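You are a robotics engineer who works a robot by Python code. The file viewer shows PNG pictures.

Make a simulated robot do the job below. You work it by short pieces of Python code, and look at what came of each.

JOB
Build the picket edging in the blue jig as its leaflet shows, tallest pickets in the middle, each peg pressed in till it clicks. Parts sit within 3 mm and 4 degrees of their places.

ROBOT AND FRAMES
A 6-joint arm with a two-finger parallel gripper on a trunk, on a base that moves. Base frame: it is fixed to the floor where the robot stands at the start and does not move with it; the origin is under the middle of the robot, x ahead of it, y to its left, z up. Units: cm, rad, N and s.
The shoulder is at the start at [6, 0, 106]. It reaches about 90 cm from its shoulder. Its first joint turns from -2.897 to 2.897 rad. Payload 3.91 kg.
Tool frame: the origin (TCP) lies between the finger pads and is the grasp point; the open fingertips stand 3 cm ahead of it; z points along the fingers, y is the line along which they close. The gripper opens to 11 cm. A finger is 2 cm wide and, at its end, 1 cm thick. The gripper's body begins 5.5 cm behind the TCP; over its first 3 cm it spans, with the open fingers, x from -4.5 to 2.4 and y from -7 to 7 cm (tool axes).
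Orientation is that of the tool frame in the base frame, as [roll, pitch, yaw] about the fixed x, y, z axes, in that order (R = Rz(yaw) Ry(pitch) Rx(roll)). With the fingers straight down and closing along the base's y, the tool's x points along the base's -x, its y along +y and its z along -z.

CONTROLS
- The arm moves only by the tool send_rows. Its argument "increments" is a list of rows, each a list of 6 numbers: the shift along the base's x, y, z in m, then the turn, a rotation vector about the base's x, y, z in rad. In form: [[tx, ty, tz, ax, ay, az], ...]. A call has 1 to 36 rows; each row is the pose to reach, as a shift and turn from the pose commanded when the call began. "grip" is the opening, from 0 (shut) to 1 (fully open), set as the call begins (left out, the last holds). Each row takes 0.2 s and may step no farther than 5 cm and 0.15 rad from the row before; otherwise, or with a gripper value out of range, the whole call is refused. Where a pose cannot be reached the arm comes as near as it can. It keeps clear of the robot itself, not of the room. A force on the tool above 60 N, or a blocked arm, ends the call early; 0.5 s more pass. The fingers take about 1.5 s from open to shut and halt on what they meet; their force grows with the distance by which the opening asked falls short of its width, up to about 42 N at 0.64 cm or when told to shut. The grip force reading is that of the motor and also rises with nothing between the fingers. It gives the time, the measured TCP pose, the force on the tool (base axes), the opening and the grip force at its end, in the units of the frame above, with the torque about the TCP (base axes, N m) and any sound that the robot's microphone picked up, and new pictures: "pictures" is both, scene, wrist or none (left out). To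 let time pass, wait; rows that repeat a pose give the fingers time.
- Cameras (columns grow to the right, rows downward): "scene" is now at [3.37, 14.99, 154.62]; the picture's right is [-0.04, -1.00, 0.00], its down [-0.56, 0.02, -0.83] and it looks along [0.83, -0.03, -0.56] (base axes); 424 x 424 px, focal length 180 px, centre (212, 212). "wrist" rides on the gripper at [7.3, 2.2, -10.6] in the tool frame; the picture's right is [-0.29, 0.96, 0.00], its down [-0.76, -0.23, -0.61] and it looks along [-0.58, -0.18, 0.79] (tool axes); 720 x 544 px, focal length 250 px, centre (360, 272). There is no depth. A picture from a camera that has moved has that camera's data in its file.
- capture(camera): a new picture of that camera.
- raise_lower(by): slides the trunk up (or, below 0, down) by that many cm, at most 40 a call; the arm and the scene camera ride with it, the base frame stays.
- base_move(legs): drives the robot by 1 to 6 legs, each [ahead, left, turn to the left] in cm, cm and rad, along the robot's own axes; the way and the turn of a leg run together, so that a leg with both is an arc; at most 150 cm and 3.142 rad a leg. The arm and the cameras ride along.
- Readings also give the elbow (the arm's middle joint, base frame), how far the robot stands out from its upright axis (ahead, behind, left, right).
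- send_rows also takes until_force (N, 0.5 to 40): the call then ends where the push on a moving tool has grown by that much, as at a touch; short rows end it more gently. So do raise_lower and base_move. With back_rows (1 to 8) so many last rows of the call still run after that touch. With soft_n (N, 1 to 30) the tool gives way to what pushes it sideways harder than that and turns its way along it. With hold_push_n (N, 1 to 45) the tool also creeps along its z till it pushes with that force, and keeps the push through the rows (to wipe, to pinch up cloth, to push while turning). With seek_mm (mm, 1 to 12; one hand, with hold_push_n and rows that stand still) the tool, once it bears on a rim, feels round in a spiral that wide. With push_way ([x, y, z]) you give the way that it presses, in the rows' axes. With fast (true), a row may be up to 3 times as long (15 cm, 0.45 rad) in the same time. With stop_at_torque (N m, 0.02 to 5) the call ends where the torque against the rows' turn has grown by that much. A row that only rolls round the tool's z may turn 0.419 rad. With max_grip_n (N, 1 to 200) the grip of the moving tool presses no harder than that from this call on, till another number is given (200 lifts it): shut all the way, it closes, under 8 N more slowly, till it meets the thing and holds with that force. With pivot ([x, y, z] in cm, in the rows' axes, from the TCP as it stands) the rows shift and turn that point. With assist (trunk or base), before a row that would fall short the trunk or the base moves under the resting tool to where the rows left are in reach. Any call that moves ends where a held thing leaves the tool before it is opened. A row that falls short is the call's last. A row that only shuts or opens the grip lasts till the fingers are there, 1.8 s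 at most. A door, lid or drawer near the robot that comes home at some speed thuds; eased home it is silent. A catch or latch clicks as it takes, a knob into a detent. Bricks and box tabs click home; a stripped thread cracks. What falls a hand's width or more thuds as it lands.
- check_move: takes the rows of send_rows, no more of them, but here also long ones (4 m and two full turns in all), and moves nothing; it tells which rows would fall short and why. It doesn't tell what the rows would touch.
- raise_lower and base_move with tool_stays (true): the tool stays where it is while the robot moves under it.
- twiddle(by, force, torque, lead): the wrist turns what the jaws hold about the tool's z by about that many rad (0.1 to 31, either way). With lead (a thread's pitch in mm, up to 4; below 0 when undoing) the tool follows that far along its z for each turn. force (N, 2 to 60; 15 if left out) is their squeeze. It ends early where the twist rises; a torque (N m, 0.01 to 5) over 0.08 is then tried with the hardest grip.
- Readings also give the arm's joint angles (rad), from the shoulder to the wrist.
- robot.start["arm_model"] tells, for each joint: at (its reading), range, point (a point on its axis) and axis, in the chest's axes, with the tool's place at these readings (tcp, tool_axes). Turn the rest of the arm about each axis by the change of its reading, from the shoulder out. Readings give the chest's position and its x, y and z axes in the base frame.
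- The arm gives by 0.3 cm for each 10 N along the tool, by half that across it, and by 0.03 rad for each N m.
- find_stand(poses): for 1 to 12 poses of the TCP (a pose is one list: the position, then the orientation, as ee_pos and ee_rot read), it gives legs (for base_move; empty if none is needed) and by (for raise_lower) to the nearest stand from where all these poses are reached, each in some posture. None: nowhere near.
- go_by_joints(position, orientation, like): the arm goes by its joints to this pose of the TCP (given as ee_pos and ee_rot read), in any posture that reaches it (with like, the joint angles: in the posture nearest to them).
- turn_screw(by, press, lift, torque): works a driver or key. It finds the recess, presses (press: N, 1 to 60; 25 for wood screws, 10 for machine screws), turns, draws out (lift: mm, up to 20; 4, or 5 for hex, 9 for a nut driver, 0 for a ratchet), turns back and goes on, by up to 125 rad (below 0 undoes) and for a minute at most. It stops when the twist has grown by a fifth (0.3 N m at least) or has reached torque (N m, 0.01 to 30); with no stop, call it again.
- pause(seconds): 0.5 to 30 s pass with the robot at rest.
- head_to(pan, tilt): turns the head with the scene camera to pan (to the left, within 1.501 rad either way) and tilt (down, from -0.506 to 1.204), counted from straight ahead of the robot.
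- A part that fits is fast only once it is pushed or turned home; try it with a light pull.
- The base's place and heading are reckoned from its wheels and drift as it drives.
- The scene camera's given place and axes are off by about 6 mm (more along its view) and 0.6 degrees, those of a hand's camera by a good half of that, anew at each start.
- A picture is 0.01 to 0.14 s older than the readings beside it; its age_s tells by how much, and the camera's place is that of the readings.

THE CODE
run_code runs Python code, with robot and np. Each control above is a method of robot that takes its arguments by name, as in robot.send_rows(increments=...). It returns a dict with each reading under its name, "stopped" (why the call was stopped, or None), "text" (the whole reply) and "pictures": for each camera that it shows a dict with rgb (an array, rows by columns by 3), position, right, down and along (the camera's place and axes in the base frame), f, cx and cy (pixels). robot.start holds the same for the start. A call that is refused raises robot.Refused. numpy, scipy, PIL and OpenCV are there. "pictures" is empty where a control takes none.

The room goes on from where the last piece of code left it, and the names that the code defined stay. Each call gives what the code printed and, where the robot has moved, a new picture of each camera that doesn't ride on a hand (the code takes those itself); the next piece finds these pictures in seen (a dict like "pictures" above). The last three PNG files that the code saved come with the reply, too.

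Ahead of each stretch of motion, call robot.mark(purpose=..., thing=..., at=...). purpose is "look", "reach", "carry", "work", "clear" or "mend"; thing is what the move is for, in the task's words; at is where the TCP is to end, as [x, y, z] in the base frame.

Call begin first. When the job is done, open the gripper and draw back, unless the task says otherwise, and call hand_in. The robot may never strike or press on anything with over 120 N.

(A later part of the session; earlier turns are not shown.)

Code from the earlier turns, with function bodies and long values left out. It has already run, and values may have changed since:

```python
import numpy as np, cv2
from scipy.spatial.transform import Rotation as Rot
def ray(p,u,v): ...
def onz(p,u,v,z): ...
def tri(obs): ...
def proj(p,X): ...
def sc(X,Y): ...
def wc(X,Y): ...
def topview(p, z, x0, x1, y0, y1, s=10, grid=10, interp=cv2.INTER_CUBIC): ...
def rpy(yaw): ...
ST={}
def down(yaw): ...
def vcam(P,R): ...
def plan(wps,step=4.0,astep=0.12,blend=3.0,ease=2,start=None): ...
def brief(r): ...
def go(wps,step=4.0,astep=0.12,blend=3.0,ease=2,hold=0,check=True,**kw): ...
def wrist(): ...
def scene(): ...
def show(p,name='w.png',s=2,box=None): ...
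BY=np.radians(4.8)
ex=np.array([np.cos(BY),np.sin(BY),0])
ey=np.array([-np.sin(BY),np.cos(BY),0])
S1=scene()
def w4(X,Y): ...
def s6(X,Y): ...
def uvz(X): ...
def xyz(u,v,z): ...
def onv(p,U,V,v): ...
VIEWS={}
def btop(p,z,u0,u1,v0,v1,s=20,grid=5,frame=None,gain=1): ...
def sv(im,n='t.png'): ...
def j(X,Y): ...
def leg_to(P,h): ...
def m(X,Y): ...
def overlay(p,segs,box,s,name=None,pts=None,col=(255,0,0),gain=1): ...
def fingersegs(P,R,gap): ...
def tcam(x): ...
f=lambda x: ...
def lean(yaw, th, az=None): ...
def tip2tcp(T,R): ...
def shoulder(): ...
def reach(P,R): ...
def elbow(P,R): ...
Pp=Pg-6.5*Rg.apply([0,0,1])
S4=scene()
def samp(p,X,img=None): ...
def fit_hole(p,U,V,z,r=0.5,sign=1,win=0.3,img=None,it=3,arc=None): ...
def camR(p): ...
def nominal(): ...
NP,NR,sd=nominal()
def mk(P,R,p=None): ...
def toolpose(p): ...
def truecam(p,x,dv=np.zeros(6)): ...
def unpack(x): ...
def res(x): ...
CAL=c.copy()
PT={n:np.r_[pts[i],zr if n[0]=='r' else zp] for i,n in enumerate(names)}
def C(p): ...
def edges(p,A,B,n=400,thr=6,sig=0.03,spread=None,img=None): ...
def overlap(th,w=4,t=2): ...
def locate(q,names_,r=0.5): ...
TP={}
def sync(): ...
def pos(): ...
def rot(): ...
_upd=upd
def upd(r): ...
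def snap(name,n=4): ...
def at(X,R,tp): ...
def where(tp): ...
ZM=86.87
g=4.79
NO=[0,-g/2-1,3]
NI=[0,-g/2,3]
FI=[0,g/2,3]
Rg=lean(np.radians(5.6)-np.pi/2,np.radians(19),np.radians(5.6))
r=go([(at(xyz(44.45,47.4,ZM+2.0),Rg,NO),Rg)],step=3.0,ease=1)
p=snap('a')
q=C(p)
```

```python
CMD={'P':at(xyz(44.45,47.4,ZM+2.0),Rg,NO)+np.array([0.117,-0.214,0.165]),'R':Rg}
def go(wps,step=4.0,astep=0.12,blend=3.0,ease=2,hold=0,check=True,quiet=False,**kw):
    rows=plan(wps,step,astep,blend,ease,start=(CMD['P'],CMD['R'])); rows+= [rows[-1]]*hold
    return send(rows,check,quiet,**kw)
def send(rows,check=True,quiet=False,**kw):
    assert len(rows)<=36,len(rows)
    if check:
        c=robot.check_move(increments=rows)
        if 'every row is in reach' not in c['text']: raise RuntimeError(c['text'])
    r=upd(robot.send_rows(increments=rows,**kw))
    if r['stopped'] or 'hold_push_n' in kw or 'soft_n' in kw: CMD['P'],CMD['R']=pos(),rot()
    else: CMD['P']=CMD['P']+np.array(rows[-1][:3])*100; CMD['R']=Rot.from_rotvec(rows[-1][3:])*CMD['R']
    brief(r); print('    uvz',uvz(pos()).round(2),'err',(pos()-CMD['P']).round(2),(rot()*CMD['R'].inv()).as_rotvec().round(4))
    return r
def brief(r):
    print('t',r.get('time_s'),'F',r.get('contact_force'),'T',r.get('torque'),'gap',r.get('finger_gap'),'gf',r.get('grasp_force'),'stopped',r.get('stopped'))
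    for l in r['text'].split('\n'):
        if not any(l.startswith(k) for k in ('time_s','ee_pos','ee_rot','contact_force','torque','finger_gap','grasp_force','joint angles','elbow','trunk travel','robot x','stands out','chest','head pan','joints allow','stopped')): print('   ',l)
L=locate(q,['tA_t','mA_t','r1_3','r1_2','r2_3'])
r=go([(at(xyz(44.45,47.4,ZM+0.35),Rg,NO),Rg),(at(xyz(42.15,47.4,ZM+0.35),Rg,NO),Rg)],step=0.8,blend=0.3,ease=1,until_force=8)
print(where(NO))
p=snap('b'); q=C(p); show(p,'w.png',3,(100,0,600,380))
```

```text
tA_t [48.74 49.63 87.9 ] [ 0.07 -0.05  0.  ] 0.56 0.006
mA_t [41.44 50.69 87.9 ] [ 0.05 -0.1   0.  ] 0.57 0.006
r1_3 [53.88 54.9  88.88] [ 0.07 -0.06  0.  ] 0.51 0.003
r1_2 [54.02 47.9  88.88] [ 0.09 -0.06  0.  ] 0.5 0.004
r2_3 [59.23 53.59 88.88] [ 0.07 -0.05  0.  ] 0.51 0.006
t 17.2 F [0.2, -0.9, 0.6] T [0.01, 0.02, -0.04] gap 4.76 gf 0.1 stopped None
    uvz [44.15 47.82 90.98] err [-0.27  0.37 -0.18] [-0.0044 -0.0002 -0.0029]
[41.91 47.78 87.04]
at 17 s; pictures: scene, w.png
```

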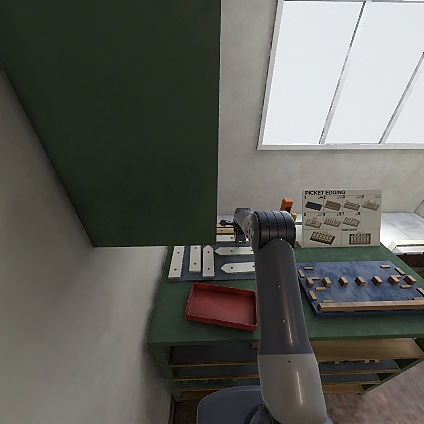

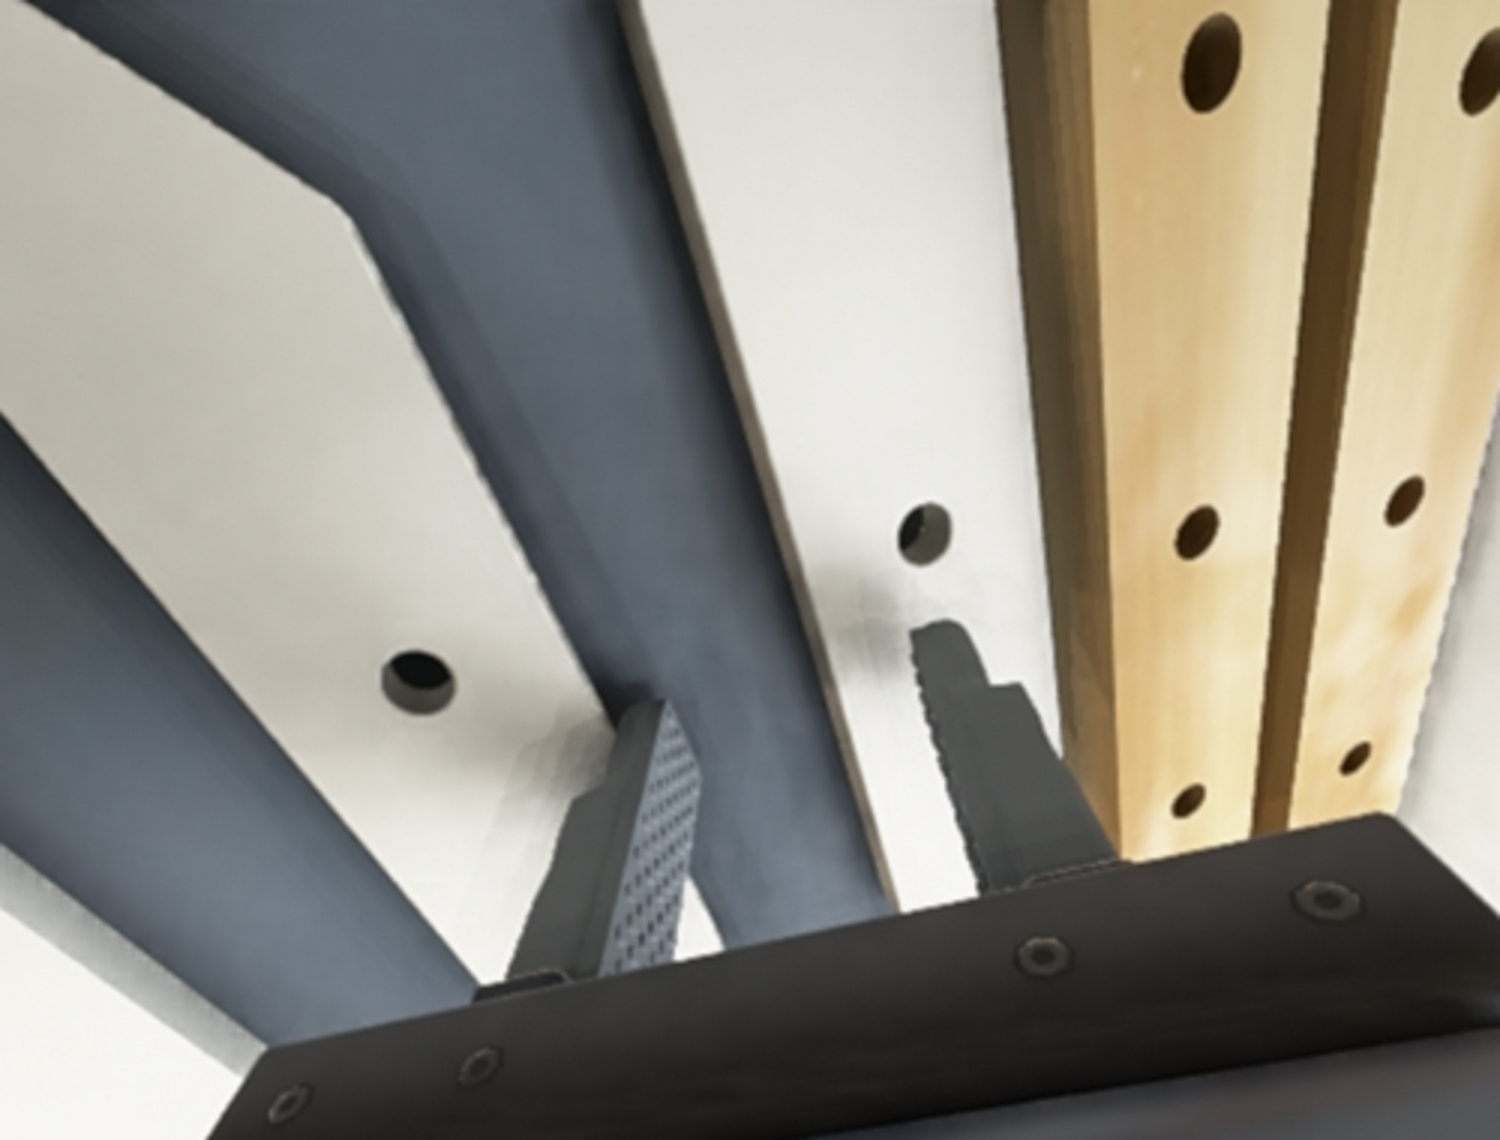

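```python
L=locate(q,['tA_t','r1_3','r1_2','r1_1','r2_3'])
uv,c,r_,e=fit_hole(q,100+419/3,682/3,87.9); print(uvz(c),r_)
print(ST['ee_pos'],pos(),CMD['P'],ST['ee_rot'],rot().as_euler('xyz'),ST['joint angles'],ST['chest position'])
for v in [55,50]:
    print(v,[(float(round(uvz(X)[0],2)),round(d)) for X,d in edges(q,xyz(34,v,87.9),xyz(53,v,87.9),1200,thr=15,spread=ey*0.3)])
```

```text
tA_t [48.54 50.01 87.9 ] [-0.13  0.33  0.  ] 0.56 0.004
r1_3 [53.68 55.24 88.88] [-0.13  0.29  0.  ] 0.51 0.003
r1_2 [53.81 48.26 88.88] [-0.11  0.3   0.  ] 0.5 0.007
r1_1 [53.95 41.27 88.88] [-0.1   0.31  0.  ] 0.48 0.01
r2_3 [59.02 53.94 88.88] [-0.14  0.29  0.  ] 0.51 0.005
[39.05705414 51.00895605 87.9       ] 0.5685353118321073
[88.89, 41.65, 90.96] [88.66964735 41.72199386 90.98278684] [88.93773364 41.35630608 91.16185961] [2.81, 0.004, 1.666] [2.81015442 0.00438522 1.66567272] [0.014, 1.049, 0.0, 0.935, 0.002, 0.824, 1.557] [16.9, 35.6, 105.93]
55 [(36.53, 131), (41.55, -99), (45.69, 43), (45.97, 98), (50.92, -114), (52.42, 59)]
50 [(36.61, 115), (41.64, -91), (45.77, 33), (46.05, 67), (48.0, -116), (49.06, 96), (51.0, -103), (52.51, 71)]
at 17 s; pictures: none, as the robot has not moved
```

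```python
TC=mk(NP+CAL[:3],Rot.from_rotvec(CAL[3:])*NR)
def cam_at(P,R,p=None):
    q=mk(P+R.apply(NP+CAL[:3]),R*Rot.from_rotvec(CAL[3:])*NR,p); q['ee']=(np.array(P),R); return q
def look(name,n=4):
    p=snap(name,n); p['cmd']=(CMD['P'].copy(),CMD['R']); return cam_at(CMD['P'],CMD['R'],p)
def where(tp): return uvz(CMD['P']+CMD['R'].apply(tp)).round(2)
q=look('b'); L=locate(q,['tA_t','r1_3','r1_2','r1_1','r2_3'])
d=np.mean([L[n]-PT[n] for n in L],0)
for n in PT: PT[n]=PT[n]+d
robot.mark(purpose='work',thing='tall picket',at=list(at(xyz(45,51.1,ZM+1.0),Rg,NO)))
r=go([(at(xyz(43.2,47.6,ZM+2.0),Rg,NO),Rg),(at(xyz(46.5,50.6,ZM+2.0),Rg,NO),Rg),(at(xyz(47.3,51.1,ZM+1.4),Rg,NO),Rg)],step=2.0,blend=0.8,ease=1)
P1=CMD['P'].copy(); print(where(NO))
r=go([(at(xyz(47.3,51.1,ZM+0.6),Rg,NO),Rg)],step=0.12,ease=0,until_force=3)
print(where(NO))
q=look('c'); L=locate(q,['tA_b','r1_4','r1_3','r2_3']); show(q,'w.png',3,(100,0,600,380))
```

```text
tA_t [48.86 49.58 87.9 ] [ 0.18 -0.1   0.  ] 0.57 0.004
r1_3 [54.09 54.9  88.88] [ 0.28 -0.06  0.  ] 0.52 0.004
r1_2 [54.21 47.81 88.88] [ 0.29 -0.14  0.  ] 0.51 0.008
r1_1 [54.34 40.75 88.88] [ 0.3  -0.21  0.  ] 0.49 0.012
r2_3 [59.52 53.59 88.88] [ 0.36 -0.06  0.  ] 0.52 0.006
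t 18.6 F [0.0, -0.3, 0.4] T [0.01, 0.03, 0.01] gap 4.75 gf 0.0 stopped None
    uvz [49.39 51.35 92.07] err [-0.16  0.21 -0.14] [-0.0052  0.0023 -0.0027]
[47.3  51.1  88.27]
t 19.7 F [-0.5, -0.2, 0.6] T [-0.01, 0.01, -0.01] gap 4.75 gf 0.1 stopped stopped in row 3: the force on the tool changed by as much as was asked; the commanded pose now lies on the row's line, as far along as the tool got
    uvz [49.36 51.3  92.1 ] err [0. 0. 0.] [0. 0. 0.]
[47.12 51.27 88.16]
tA_b [48.48 59.71 87.9 ] [-0.33  0.16  0.  ] 0.53 0.021
r1_4 [53.97 61.83 88.88] [-0.01 -0.02  0.  ] 0.46 0.076
r1_3 [53.8  55.   88.88] [-0.29  0.16  0.  ] 0.51 0.004
r2_3 [59.16 53.68 88.88] [-0.29  0.15  0.  ] 0.51 0.005
at 20 s; pictures: scene, w.png
```

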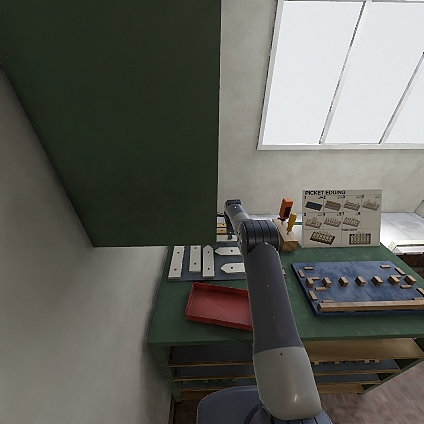

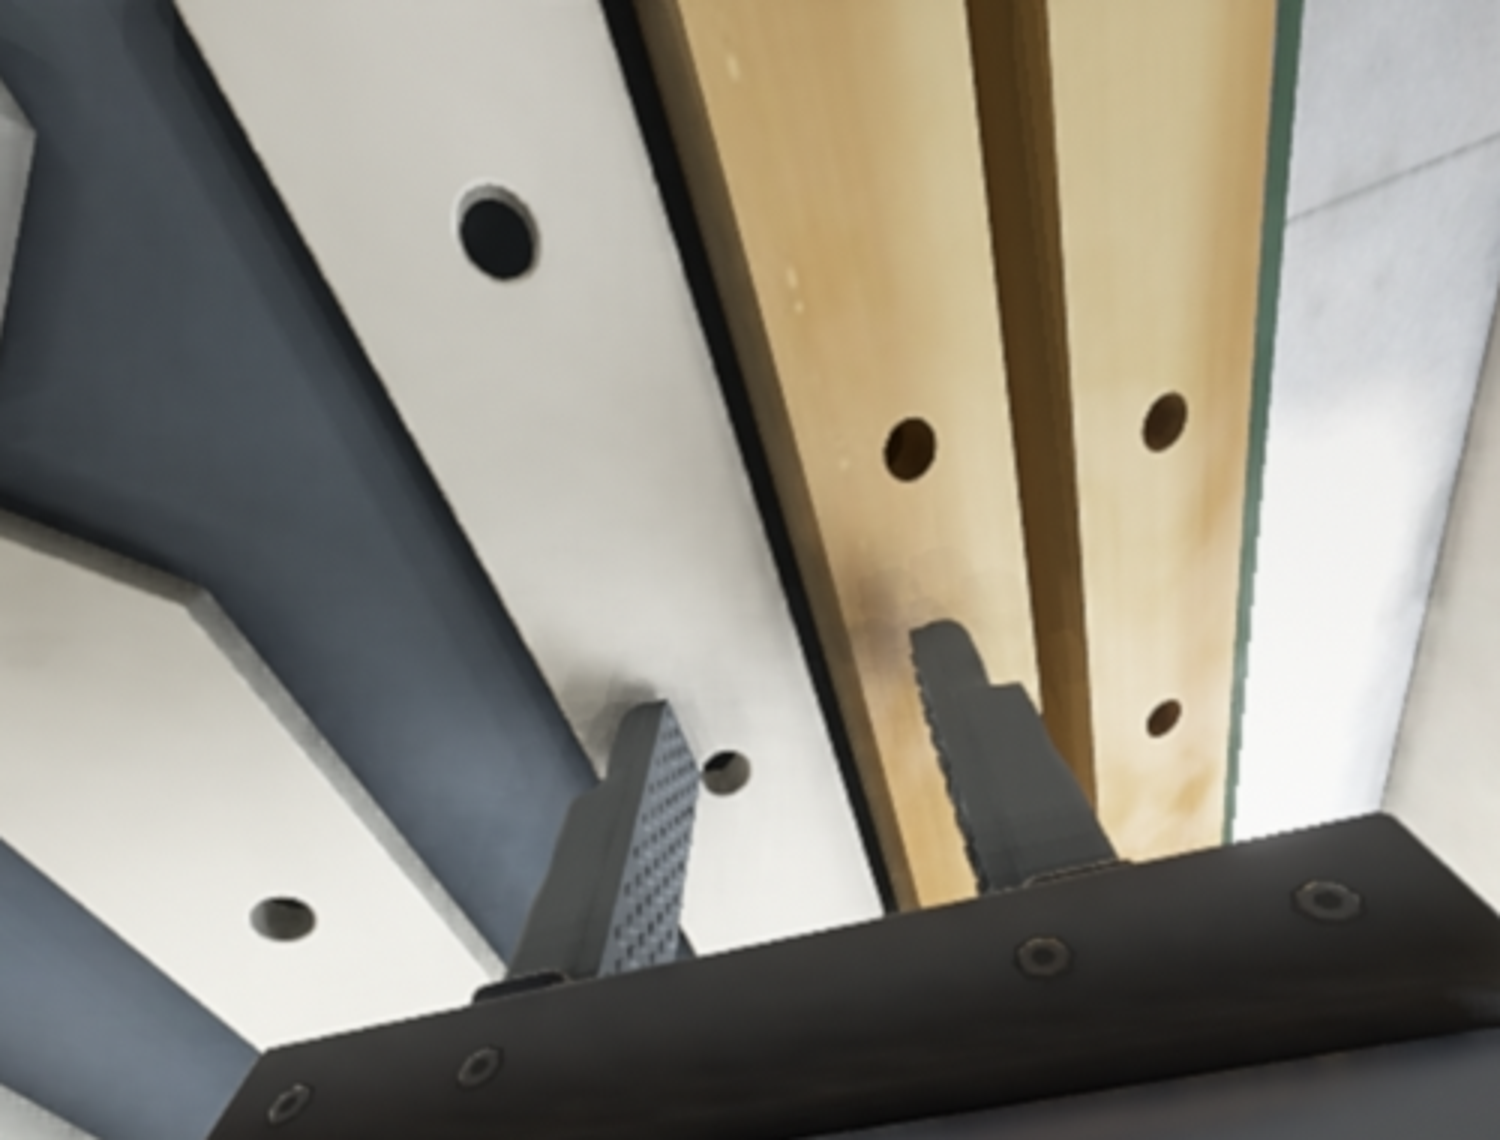

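```python
for n in PT: PT[n]=PT[n]-d
dd=-2.25*ex/100
rows=[[0,0,0,0,0,0]]*2+[list(map(float,dd*t))+[0,0,0] for t in np.linspace(0,1,8)[1:]]
r=send(rows,hold_push_n=4,push_way=[0,0,-1])
print(where(NO))
q=look('d'); L=locate(q,['r1_3','r2_3']); show(q,'w.png',3,(100,0,600,380))
for v in [58,54]:
    print(v,[(float(round(uvz(X)[0],2)),round(d)) for X,d in edges(q,xyz(36,v,87.9),xyz(53,v,87.9),1200,thr=15,spread=ey*0.3)])
```

```text
t 21.9 F [0.6, -0.5, 4.0] T [0.05, 0.04, -0.03] gap 4.72 gf 0.0 stopped None
    uvz [47.18 51.41 92.05] err [0. 0. 0.] [0. 0. 0.]
[44.95 51.36 88.11]
r1_3 [53.73 55.08 88.88] [-0.08  0.13  0.  ] 0.5 0.003
r2_3 [59.06 53.78 88.88] [-0.1   0.14  0.  ] 0.5 0.006
58 [(37.57, 24), (37.71, 26), (40.28, -21), (40.41, -20), (40.6, -23), (43.71, 141), (48.69, -130), (51.22, 18), (52.13, 83)]
54 [(36.59, 112), (41.54, -63), (41.83, -52), (43.86, 109), (48.84, -109), (51.29, 19), (52.2, 80)]
at 22 s; pictures: scene, w.png
```

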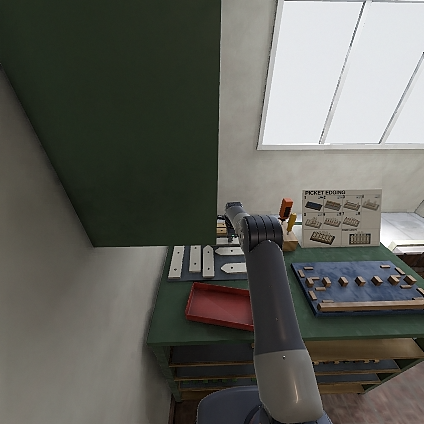

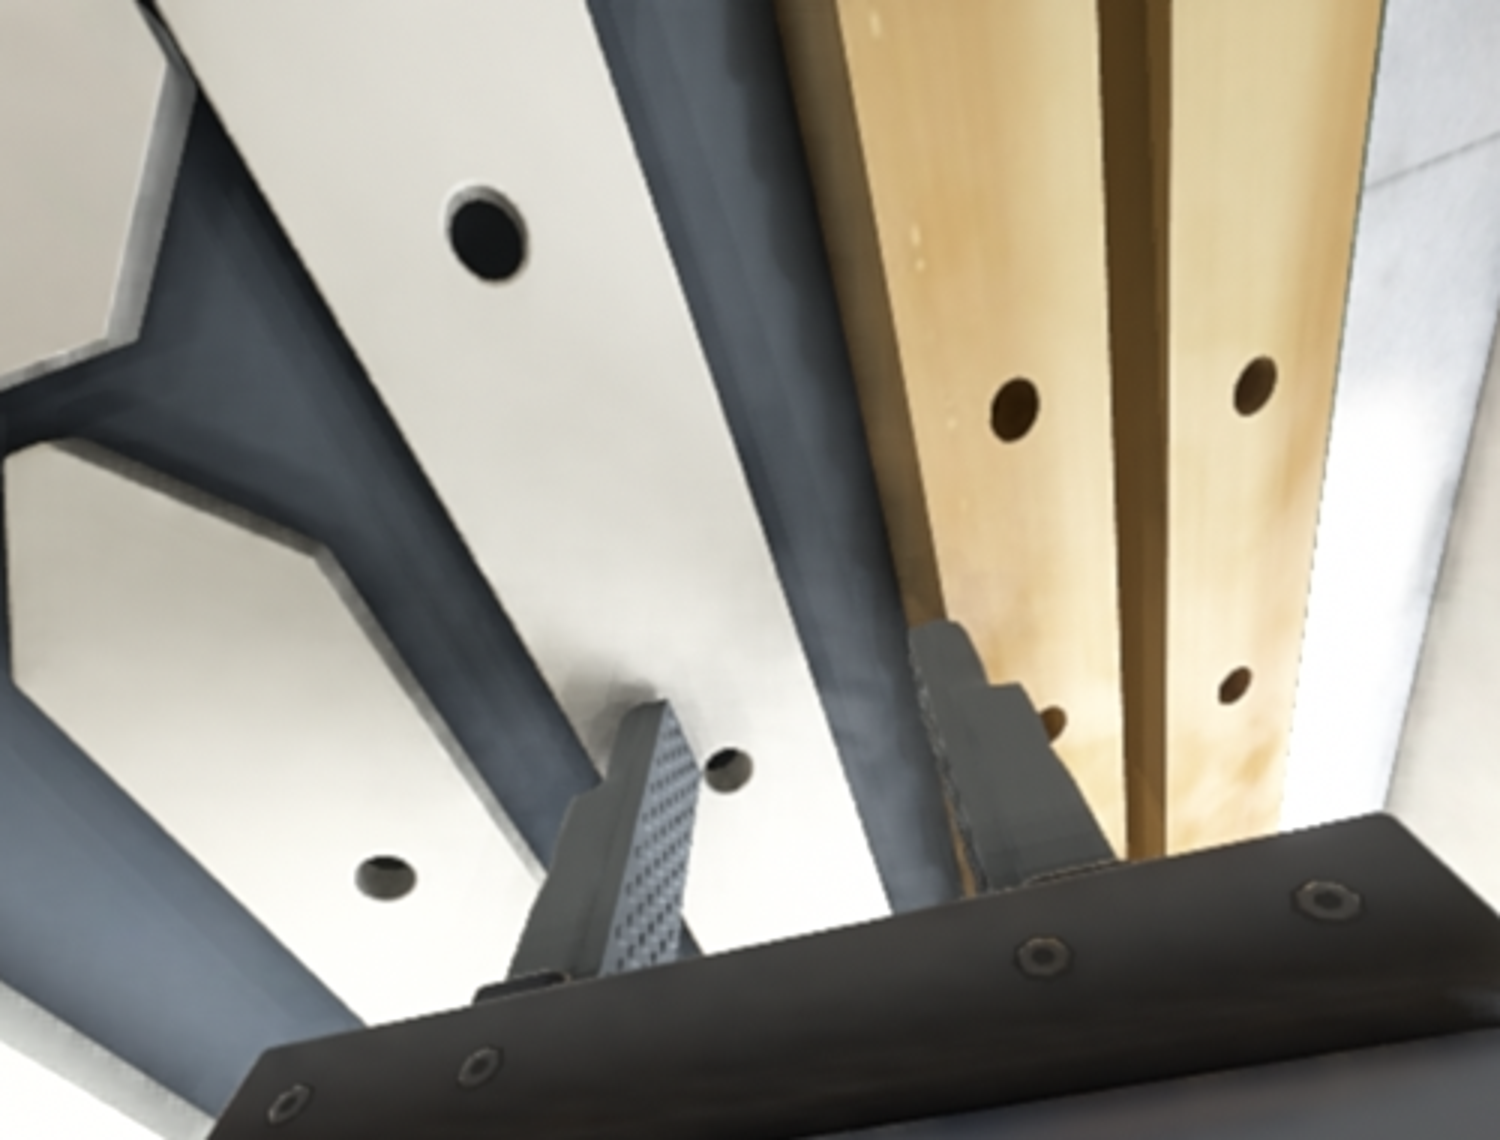

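```python
YW=np.radians(5.75); g=4.75; NO=[0,-g/2-1,3]; NI=[0,-g/2,3]; FI=[0,g/2,3]
R23=lean(YW-np.pi/2,np.radians(23),YW)
robot.mark(purpose='work',thing='rail',at=list(at(xyz(51.8,51.55,89.1),R23,NO)))
r=go([(at(xyz(45.6,51.4,89.2),CMD['R'],NO),CMD['R']),(at(xyz(50.5,51.55,90.2),R23,NO),R23),(at(xyz(53.2,51.55,90.0),R23,NO),R23),(at(xyz(53.2,51.55,89.45),R23,NO),R23)],step=2.0,blend=0.6,ease=1)
q=look('e'); L=locate(q,['r1_3','r2_3']); print(where(NO),uvz(pos()+rot().apply(NO)))
dd=-1.4*ex/100
rows=[[0,0,0,0,0,0]]*4+[list(map(float,dd*t))+[0,0,0] for t in np.linspace(0,1,6)[1:]]
r=send(rows,hold_push_n=4,push_way=[0,0,-1])
print(where(NO))
q=look('f'); show(q,'w.png',3,(100,0,600,380))
for v in [59,57,53]:
    print(v,[(float(round(uvz(X)[0],2)),round(d)) for X,d in edges(q,xyz(46,v,88.88),xyz(62,v,88.88),1200,thr=15,spread=ey*0.3)])
```

```text
t 23.7 F [0.0, -0.7, -0.4] T [-0.03, 0.01, -0.02] gap 4.76 gf 0.0 stopped None
    uvz [55.07 51.55 93.32] err [-0.06 -0.04 -0.21] [-0.0002  0.001   0.0016]
r1_3 [54.01 54.94 88.88] [ 0.2  -0.02  0.  ] 0.52 0.003
r2_3 [59.44 53.6  88.88] [ 0.28 -0.04  0.  ] 0.51 0.004
[53.2  51.55 89.45] [53.13541343 51.51507502 89.23768104]
t 25.8 F [0.5, 0.2, 3.9] T [0.0, 0.03, -0.01] gap 4.73 gf 0.1 stopped None
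    uvz [53.42 51.61 93.26] err [0. 0. 0.] [0. 0. 0.]
[51.49 51.58 89.18]
59 [(48.58, -65), (48.69, -54), (49.92, 100), (53.96, -99), (56.78, 104), (60.81, -51), (61.48, -22)]
57 [(48.67, -51), (48.76, -51), (50.0, 97), (54.04, -88), (56.81, 105), (60.84, -48), (61.51, -19)]
53 [(48.79, -60), (48.9, -55), (50.15, 48), (54.2, -79), (56.88, 91), (60.91, -44), (61.56, -16)]
at 26 s; pictures: scene, w.png
```

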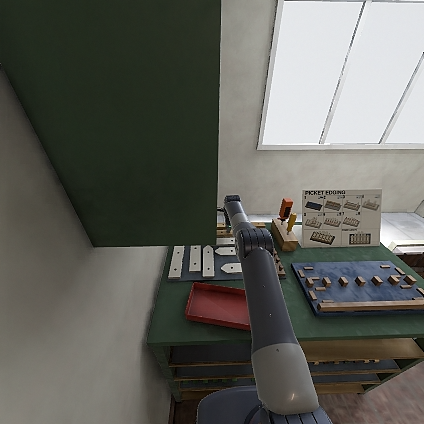

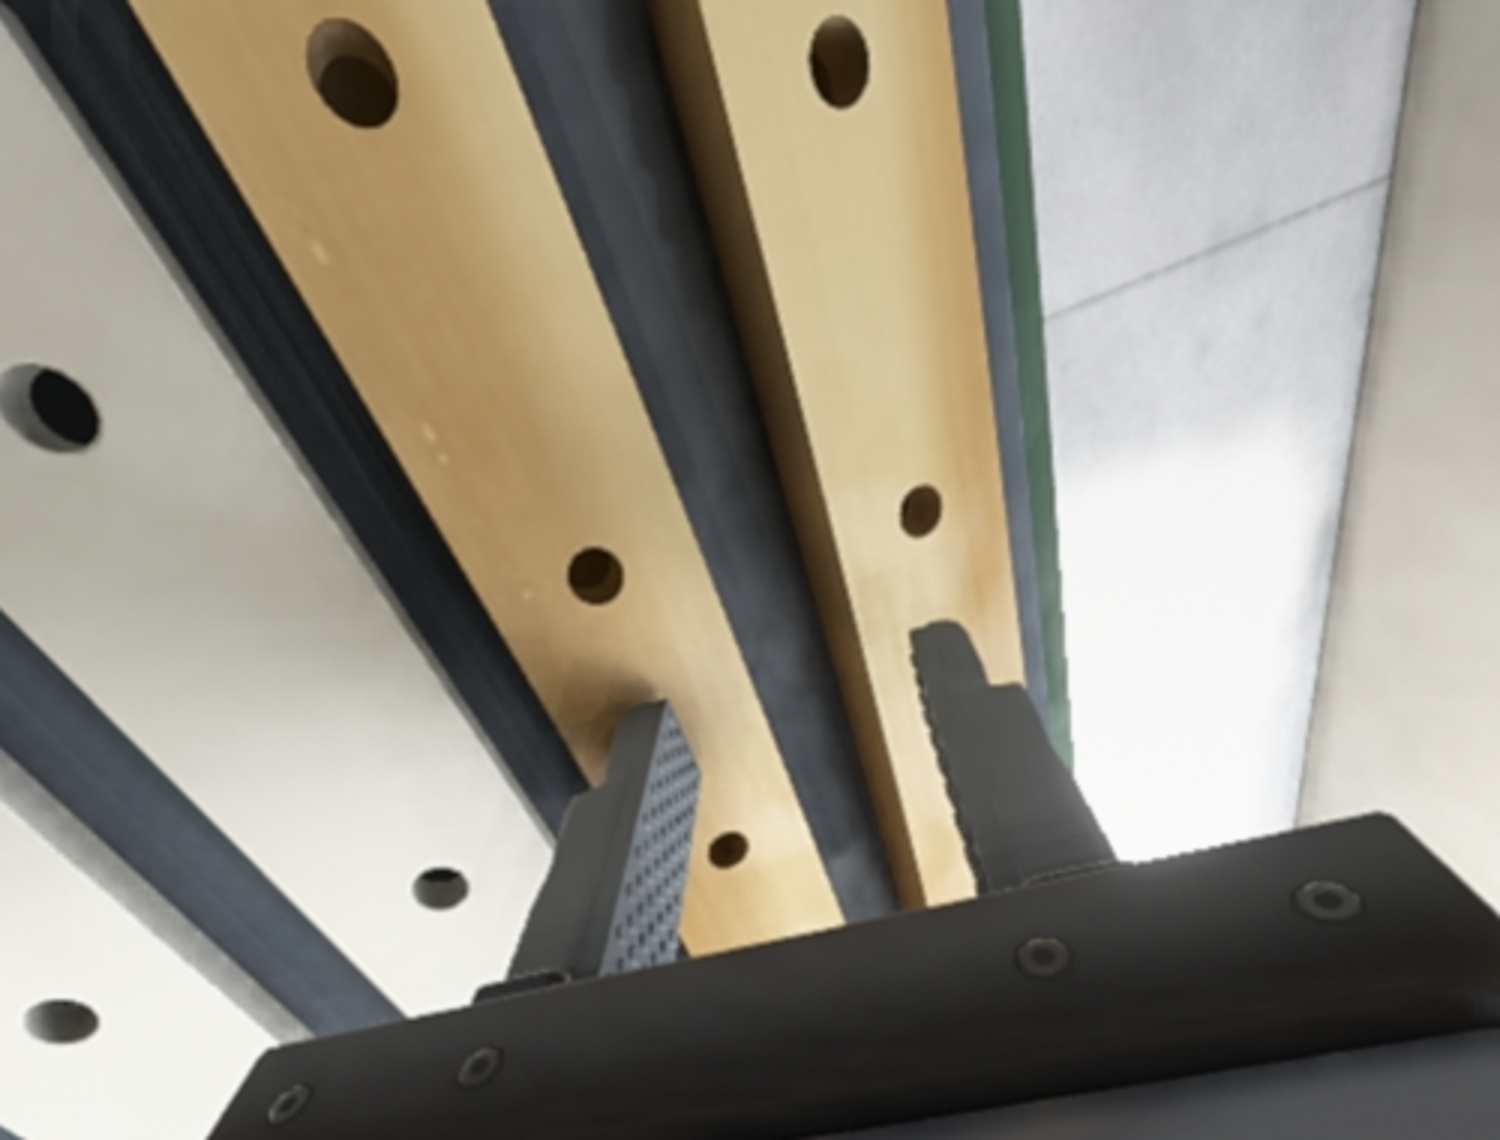

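```python
def rail_pose(q,X0,yaw0,holes,z=88.88):
    # refine centre/yaw of a level rail from visible holes (indices 0..5 along +dir)
    dv=np.array([-np.sin(yaw0),np.cos(yaw0),0]); cs=[]
    for k in holes:
        X=X0+dv*(k-2.5)*7; X[2]=z; _,c,r_,e=fit_hole(q,*proj(q,X),z,0.5,win=0.35); cs.append(c); print(' hole',k,uvz(c).round(2),round(r_,2),round(e,3))
    cs=np.array(cs); k=np.array(holes)-2.5; A=np.c_[np.ones(len(k)),k]; s=np.linalg.lstsq(A,cs,rcond=None)[0]
    return s[0],np.arctan2(-s[1][0],s[1][1]),np.linalg.norm(s[1])
c1,y1,pit=rail_pose(q,xyz(52.22,51.55,88.88),np.radians(7),[2,3,4]); print(uvz(c1),np.degrees(y1),pit)
R12=lean(y1-np.pi/2,np.radians(12.3),y1); e1=np.array([np.cos(y1),np.sin(y1),0])
Xn=c1-e1*2.17
robot.mark(purpose='reach',thing='rail',at=list(at(Xn*[1,1,0]+[0,0,87.4],R12,NI)))
r=go([(CMD['P']+[0,0,0.7],None),(at(Xn*[1,1,0]+[0,0,89.9],R12,NI),R12)],step=1.5,astep=0.06,blend=0.4,ease=1)
print(reach(at(Xn*[1,1,0]+[0,0,87.3],R12,NI),R12),where(NI),where(FI))
q=look('g'); c1,y1,pit=rail_pose(q,c1,y1,[2,3,4]); print(uvz(c1),np.degrees(y1),pit)
show(q,'w.png',3,(100,0,600,380))
for v in [55]:
    print(v,[(float(round(uvz(X)[0],2)),round(d)) for X,d in edges(q,xyz(46,v,87.9),xyz(52,v,87.9),600,thr=15,spread=ey*0.3)])
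```

```text
hole 2 [52.37 48.04 88.88] 0.5 0.006
 hole 3 [52.1  55.04 88.88] 0.51 0.003
 hole 4 [51.83 62.05 88.88] 0.52 0.002
[52.23514389 51.53975678 88.88      ] 7.025119459392702 7.010740378008118
t 27.3 F [0.5, 0.4, -0.4] T [-0.02, -0.01, 0.02] gap 4.75 gf 0.0 stopped None
    uvz [51.75 51.55 93.01] err [-0.    0.03 -0.33] [ 0.0063 -0.0011  0.0043]
69.5167380157651 [50.07 51.46 89.9 ] [54.7  51.64 90.91]
 hole 2 [52.48 47.8  88.88] 0.5 0.006
 hole 3 [52.23 54.92 88.88] 0.52 0.003
 hole 4 [52.   62.04 88.88] 0.56 0.019
[52.35515687 51.3584435  88.88      ] 6.707709646192359 7.126241617244111
55 [(48.74, -45), (48.87, -53), (50.11, 85), (51.82, -40)]
at 27 s; pictures: scene, w.png
```

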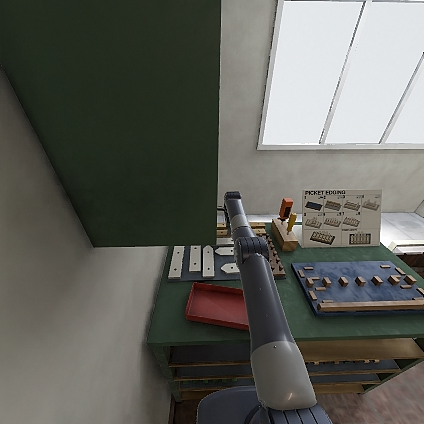

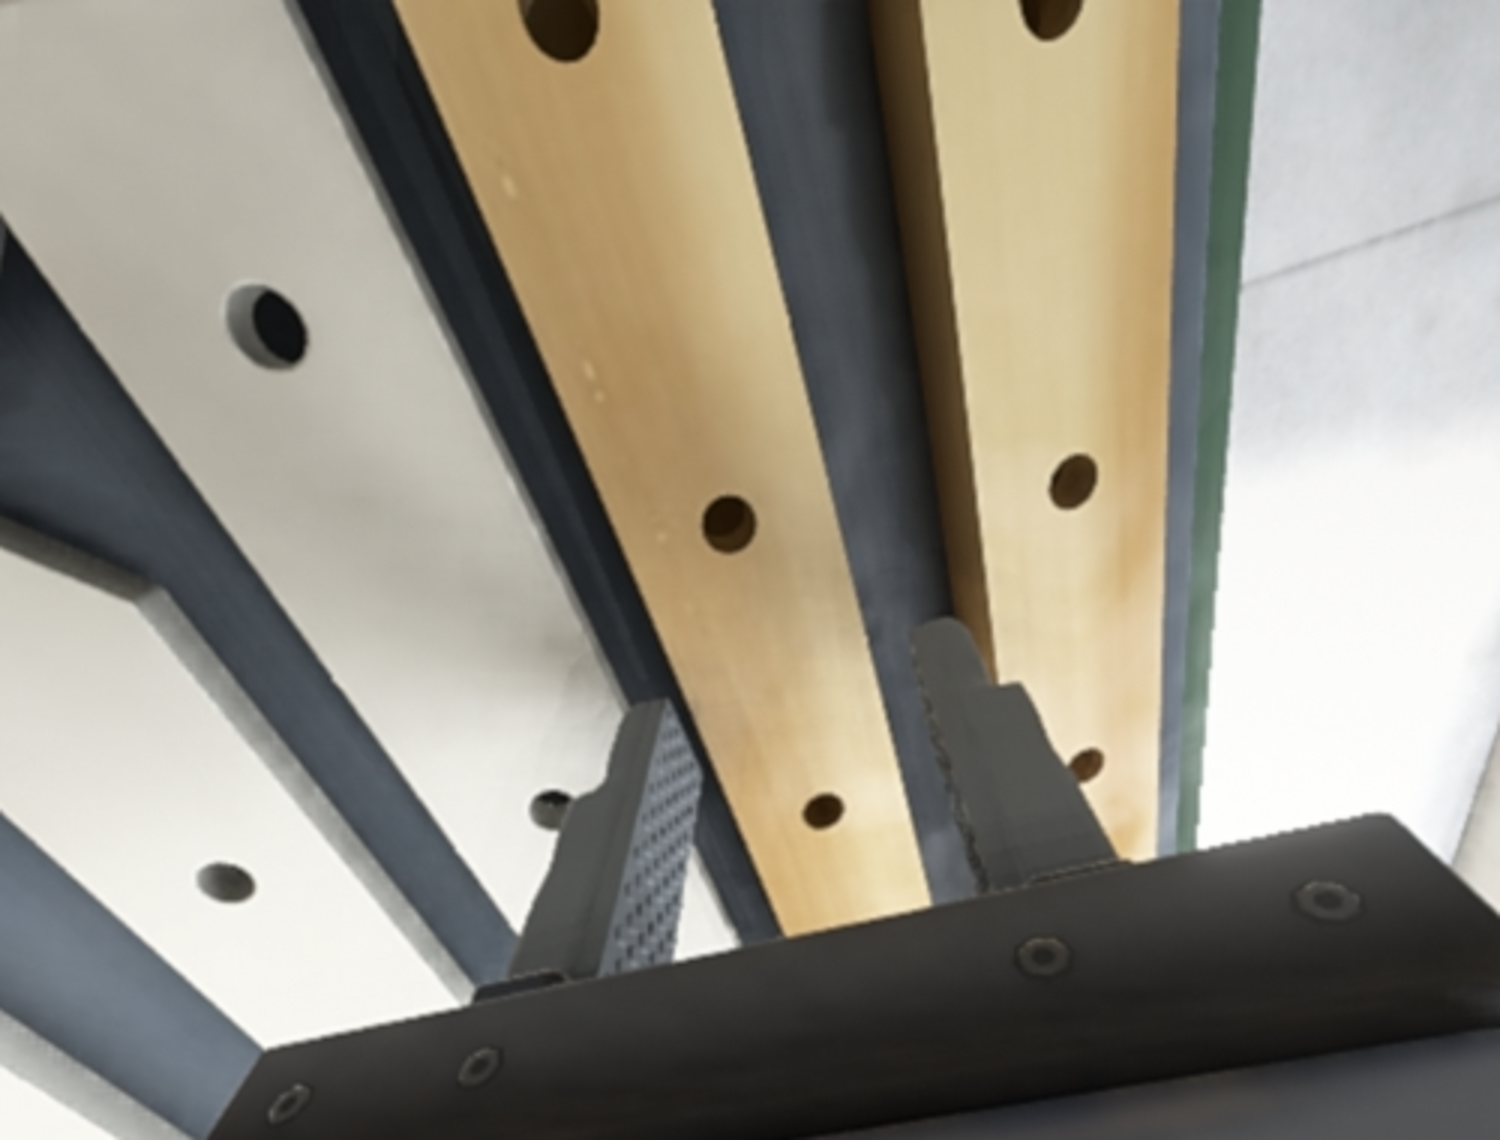

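```python
CMD['P'][2]-=0.3
def line(d,steps):
    d=np.array(d,float); return [list(map(float,d*t/100))+[0.,0.,0.] for t in steps]
def descend(dz_fast,dz_slow,F=3,fast=0.5,slow=0.1,shift=(0,0,0),**kw):
    n1=max(1,int(np.ceil(dz_fast/fast))); n2=int(np.ceil(dz_slow/slow)); sh=np.array(shift,float)
    rows=[]
    for i in range(n1): rows.append(list(map(float,(sh*min(1,(i+1)/min(2,n1))+[0,0,-dz_fast*(i+1)/n1])/100))+[0.,0.,0.])
    for i in range(n2): rows.append(list(map(float,(sh+[0,0,-dz_fast-dz_slow*(i+1)/n2])/100))+[0.,0.,0.])
    return send(rows,until_force=F,**kw)
r=descend(1.9,0.8,shift=0.05*ex-0.1*ey)
print(where(NO),where(NI),where(FI))
q=look('h'); show(q,'w.png',3,(100,0,600,380))
```

```text
t 30.4 F [-0.6, -1.3, 1.2] T [-0.07, 0.01, 0.06] gap 4.75 gf 0.0 stopped stopped in row 12: the force on the tool changed by as much as was asked; the commanded pose now lies on the row's line, as far along as the tool got
    uvz [51.91 51.51 90.61] err [0. 0. 0.] [0. 0. 0.]
[49.25 51.4  86.96] [50.22 51.44 87.18] [54.86 51.64 88.19]
at 30 s; pictures: scene, w.png
```

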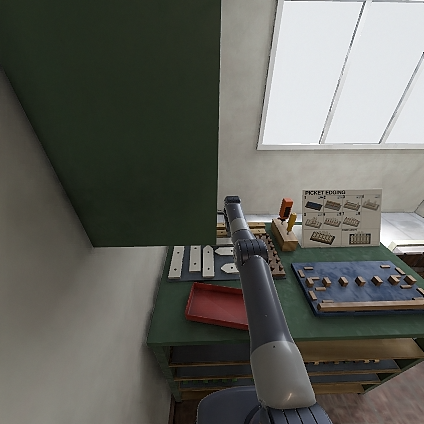

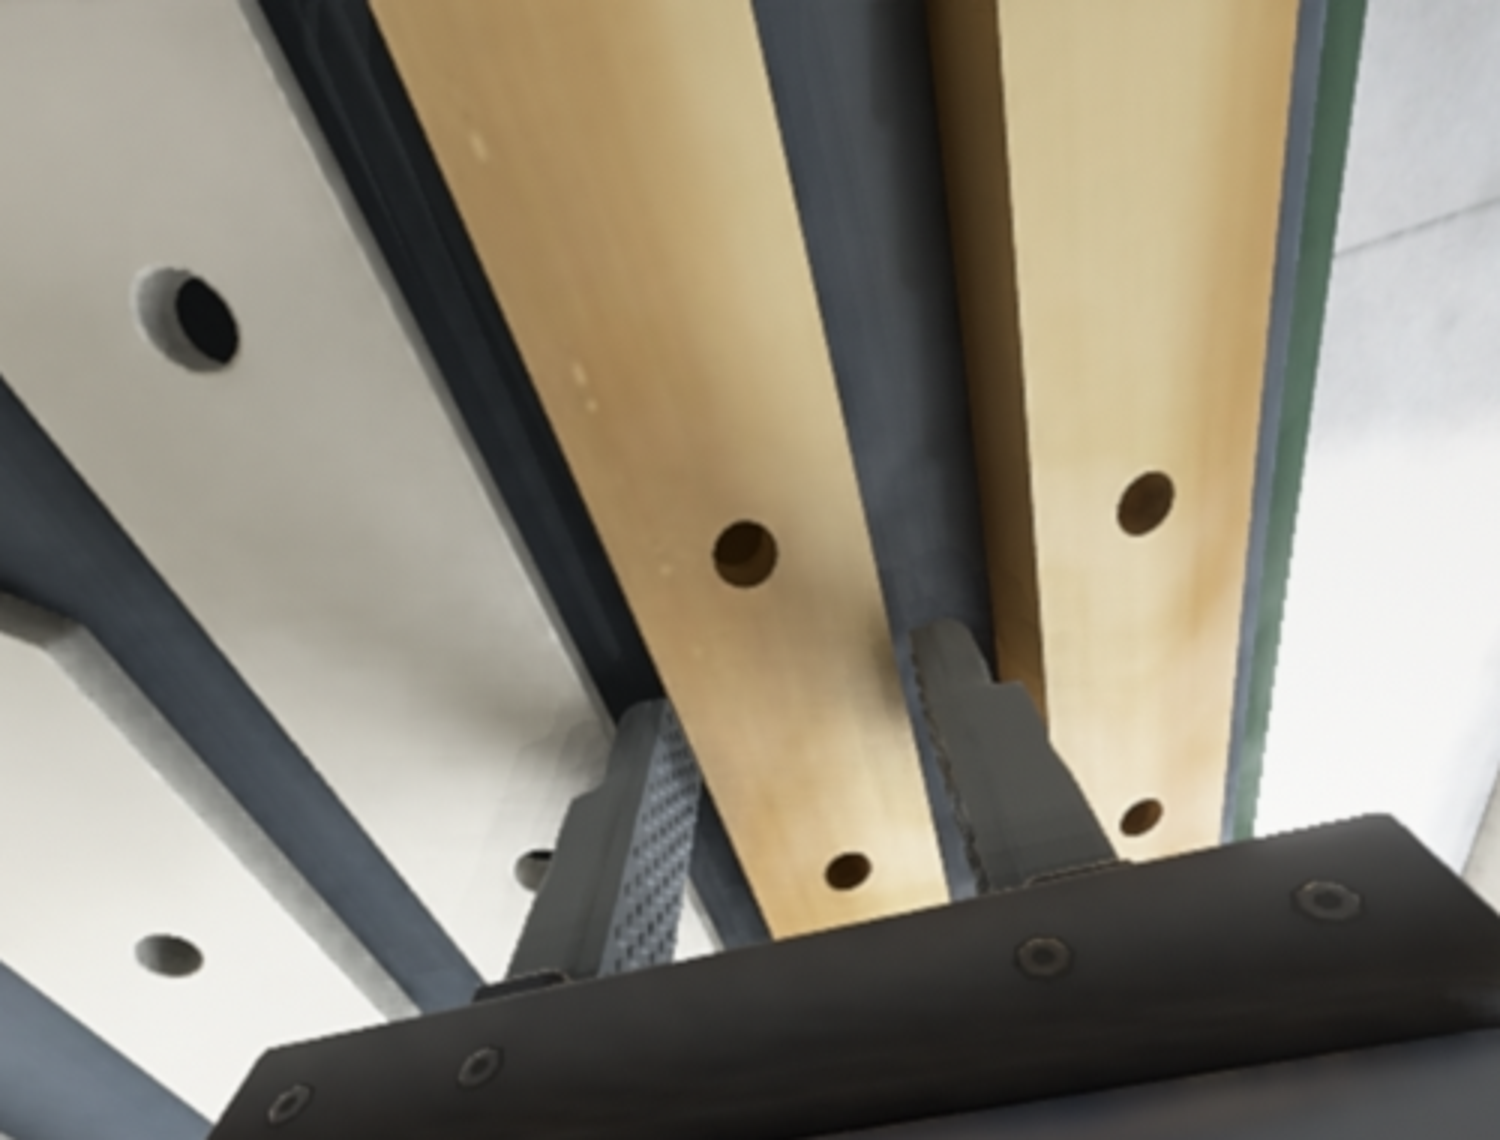

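```python
Z6=[0.]*6
r=send([Z6],grip=0.0,max_grip_n=22)
q=look('i'); show(q,'a.png',3,(100,0,600,380))
robot.mark(purpose='carry',thing='rail',at=list(CMD['P']+[0,0,2]))
r=go([(CMD['P']+[0,0,1.8],None)],step=0.6,ease=1)
q=look('j'); show(q,'w.png',3,(100,0,600,380))
```

```text
t 31.1 F [0.8, 1.2, 1.4] T [0.0, 0.05, -0.02] gap 4.18 gf 19.9 stopped None
    mean force: [0.12, 0.0, 1.22]
    uvz [51.9  51.51 90.61] err [-0.01 -0.   -0.  ] [-0.      0.0025 -0.0002]
t 32.3 F [-0.4, -0.1, -1.2] T [-0.01, 0.01, -0.03] gap 4.04 gf 19.7 stopped None
    uvz [51.91 51.48 92.36] err [ 0.   -0.02 -0.05] [-0.0009 -0.0039 -0.0014]
at 32 s; pictures: scene, a.png, w.png
```

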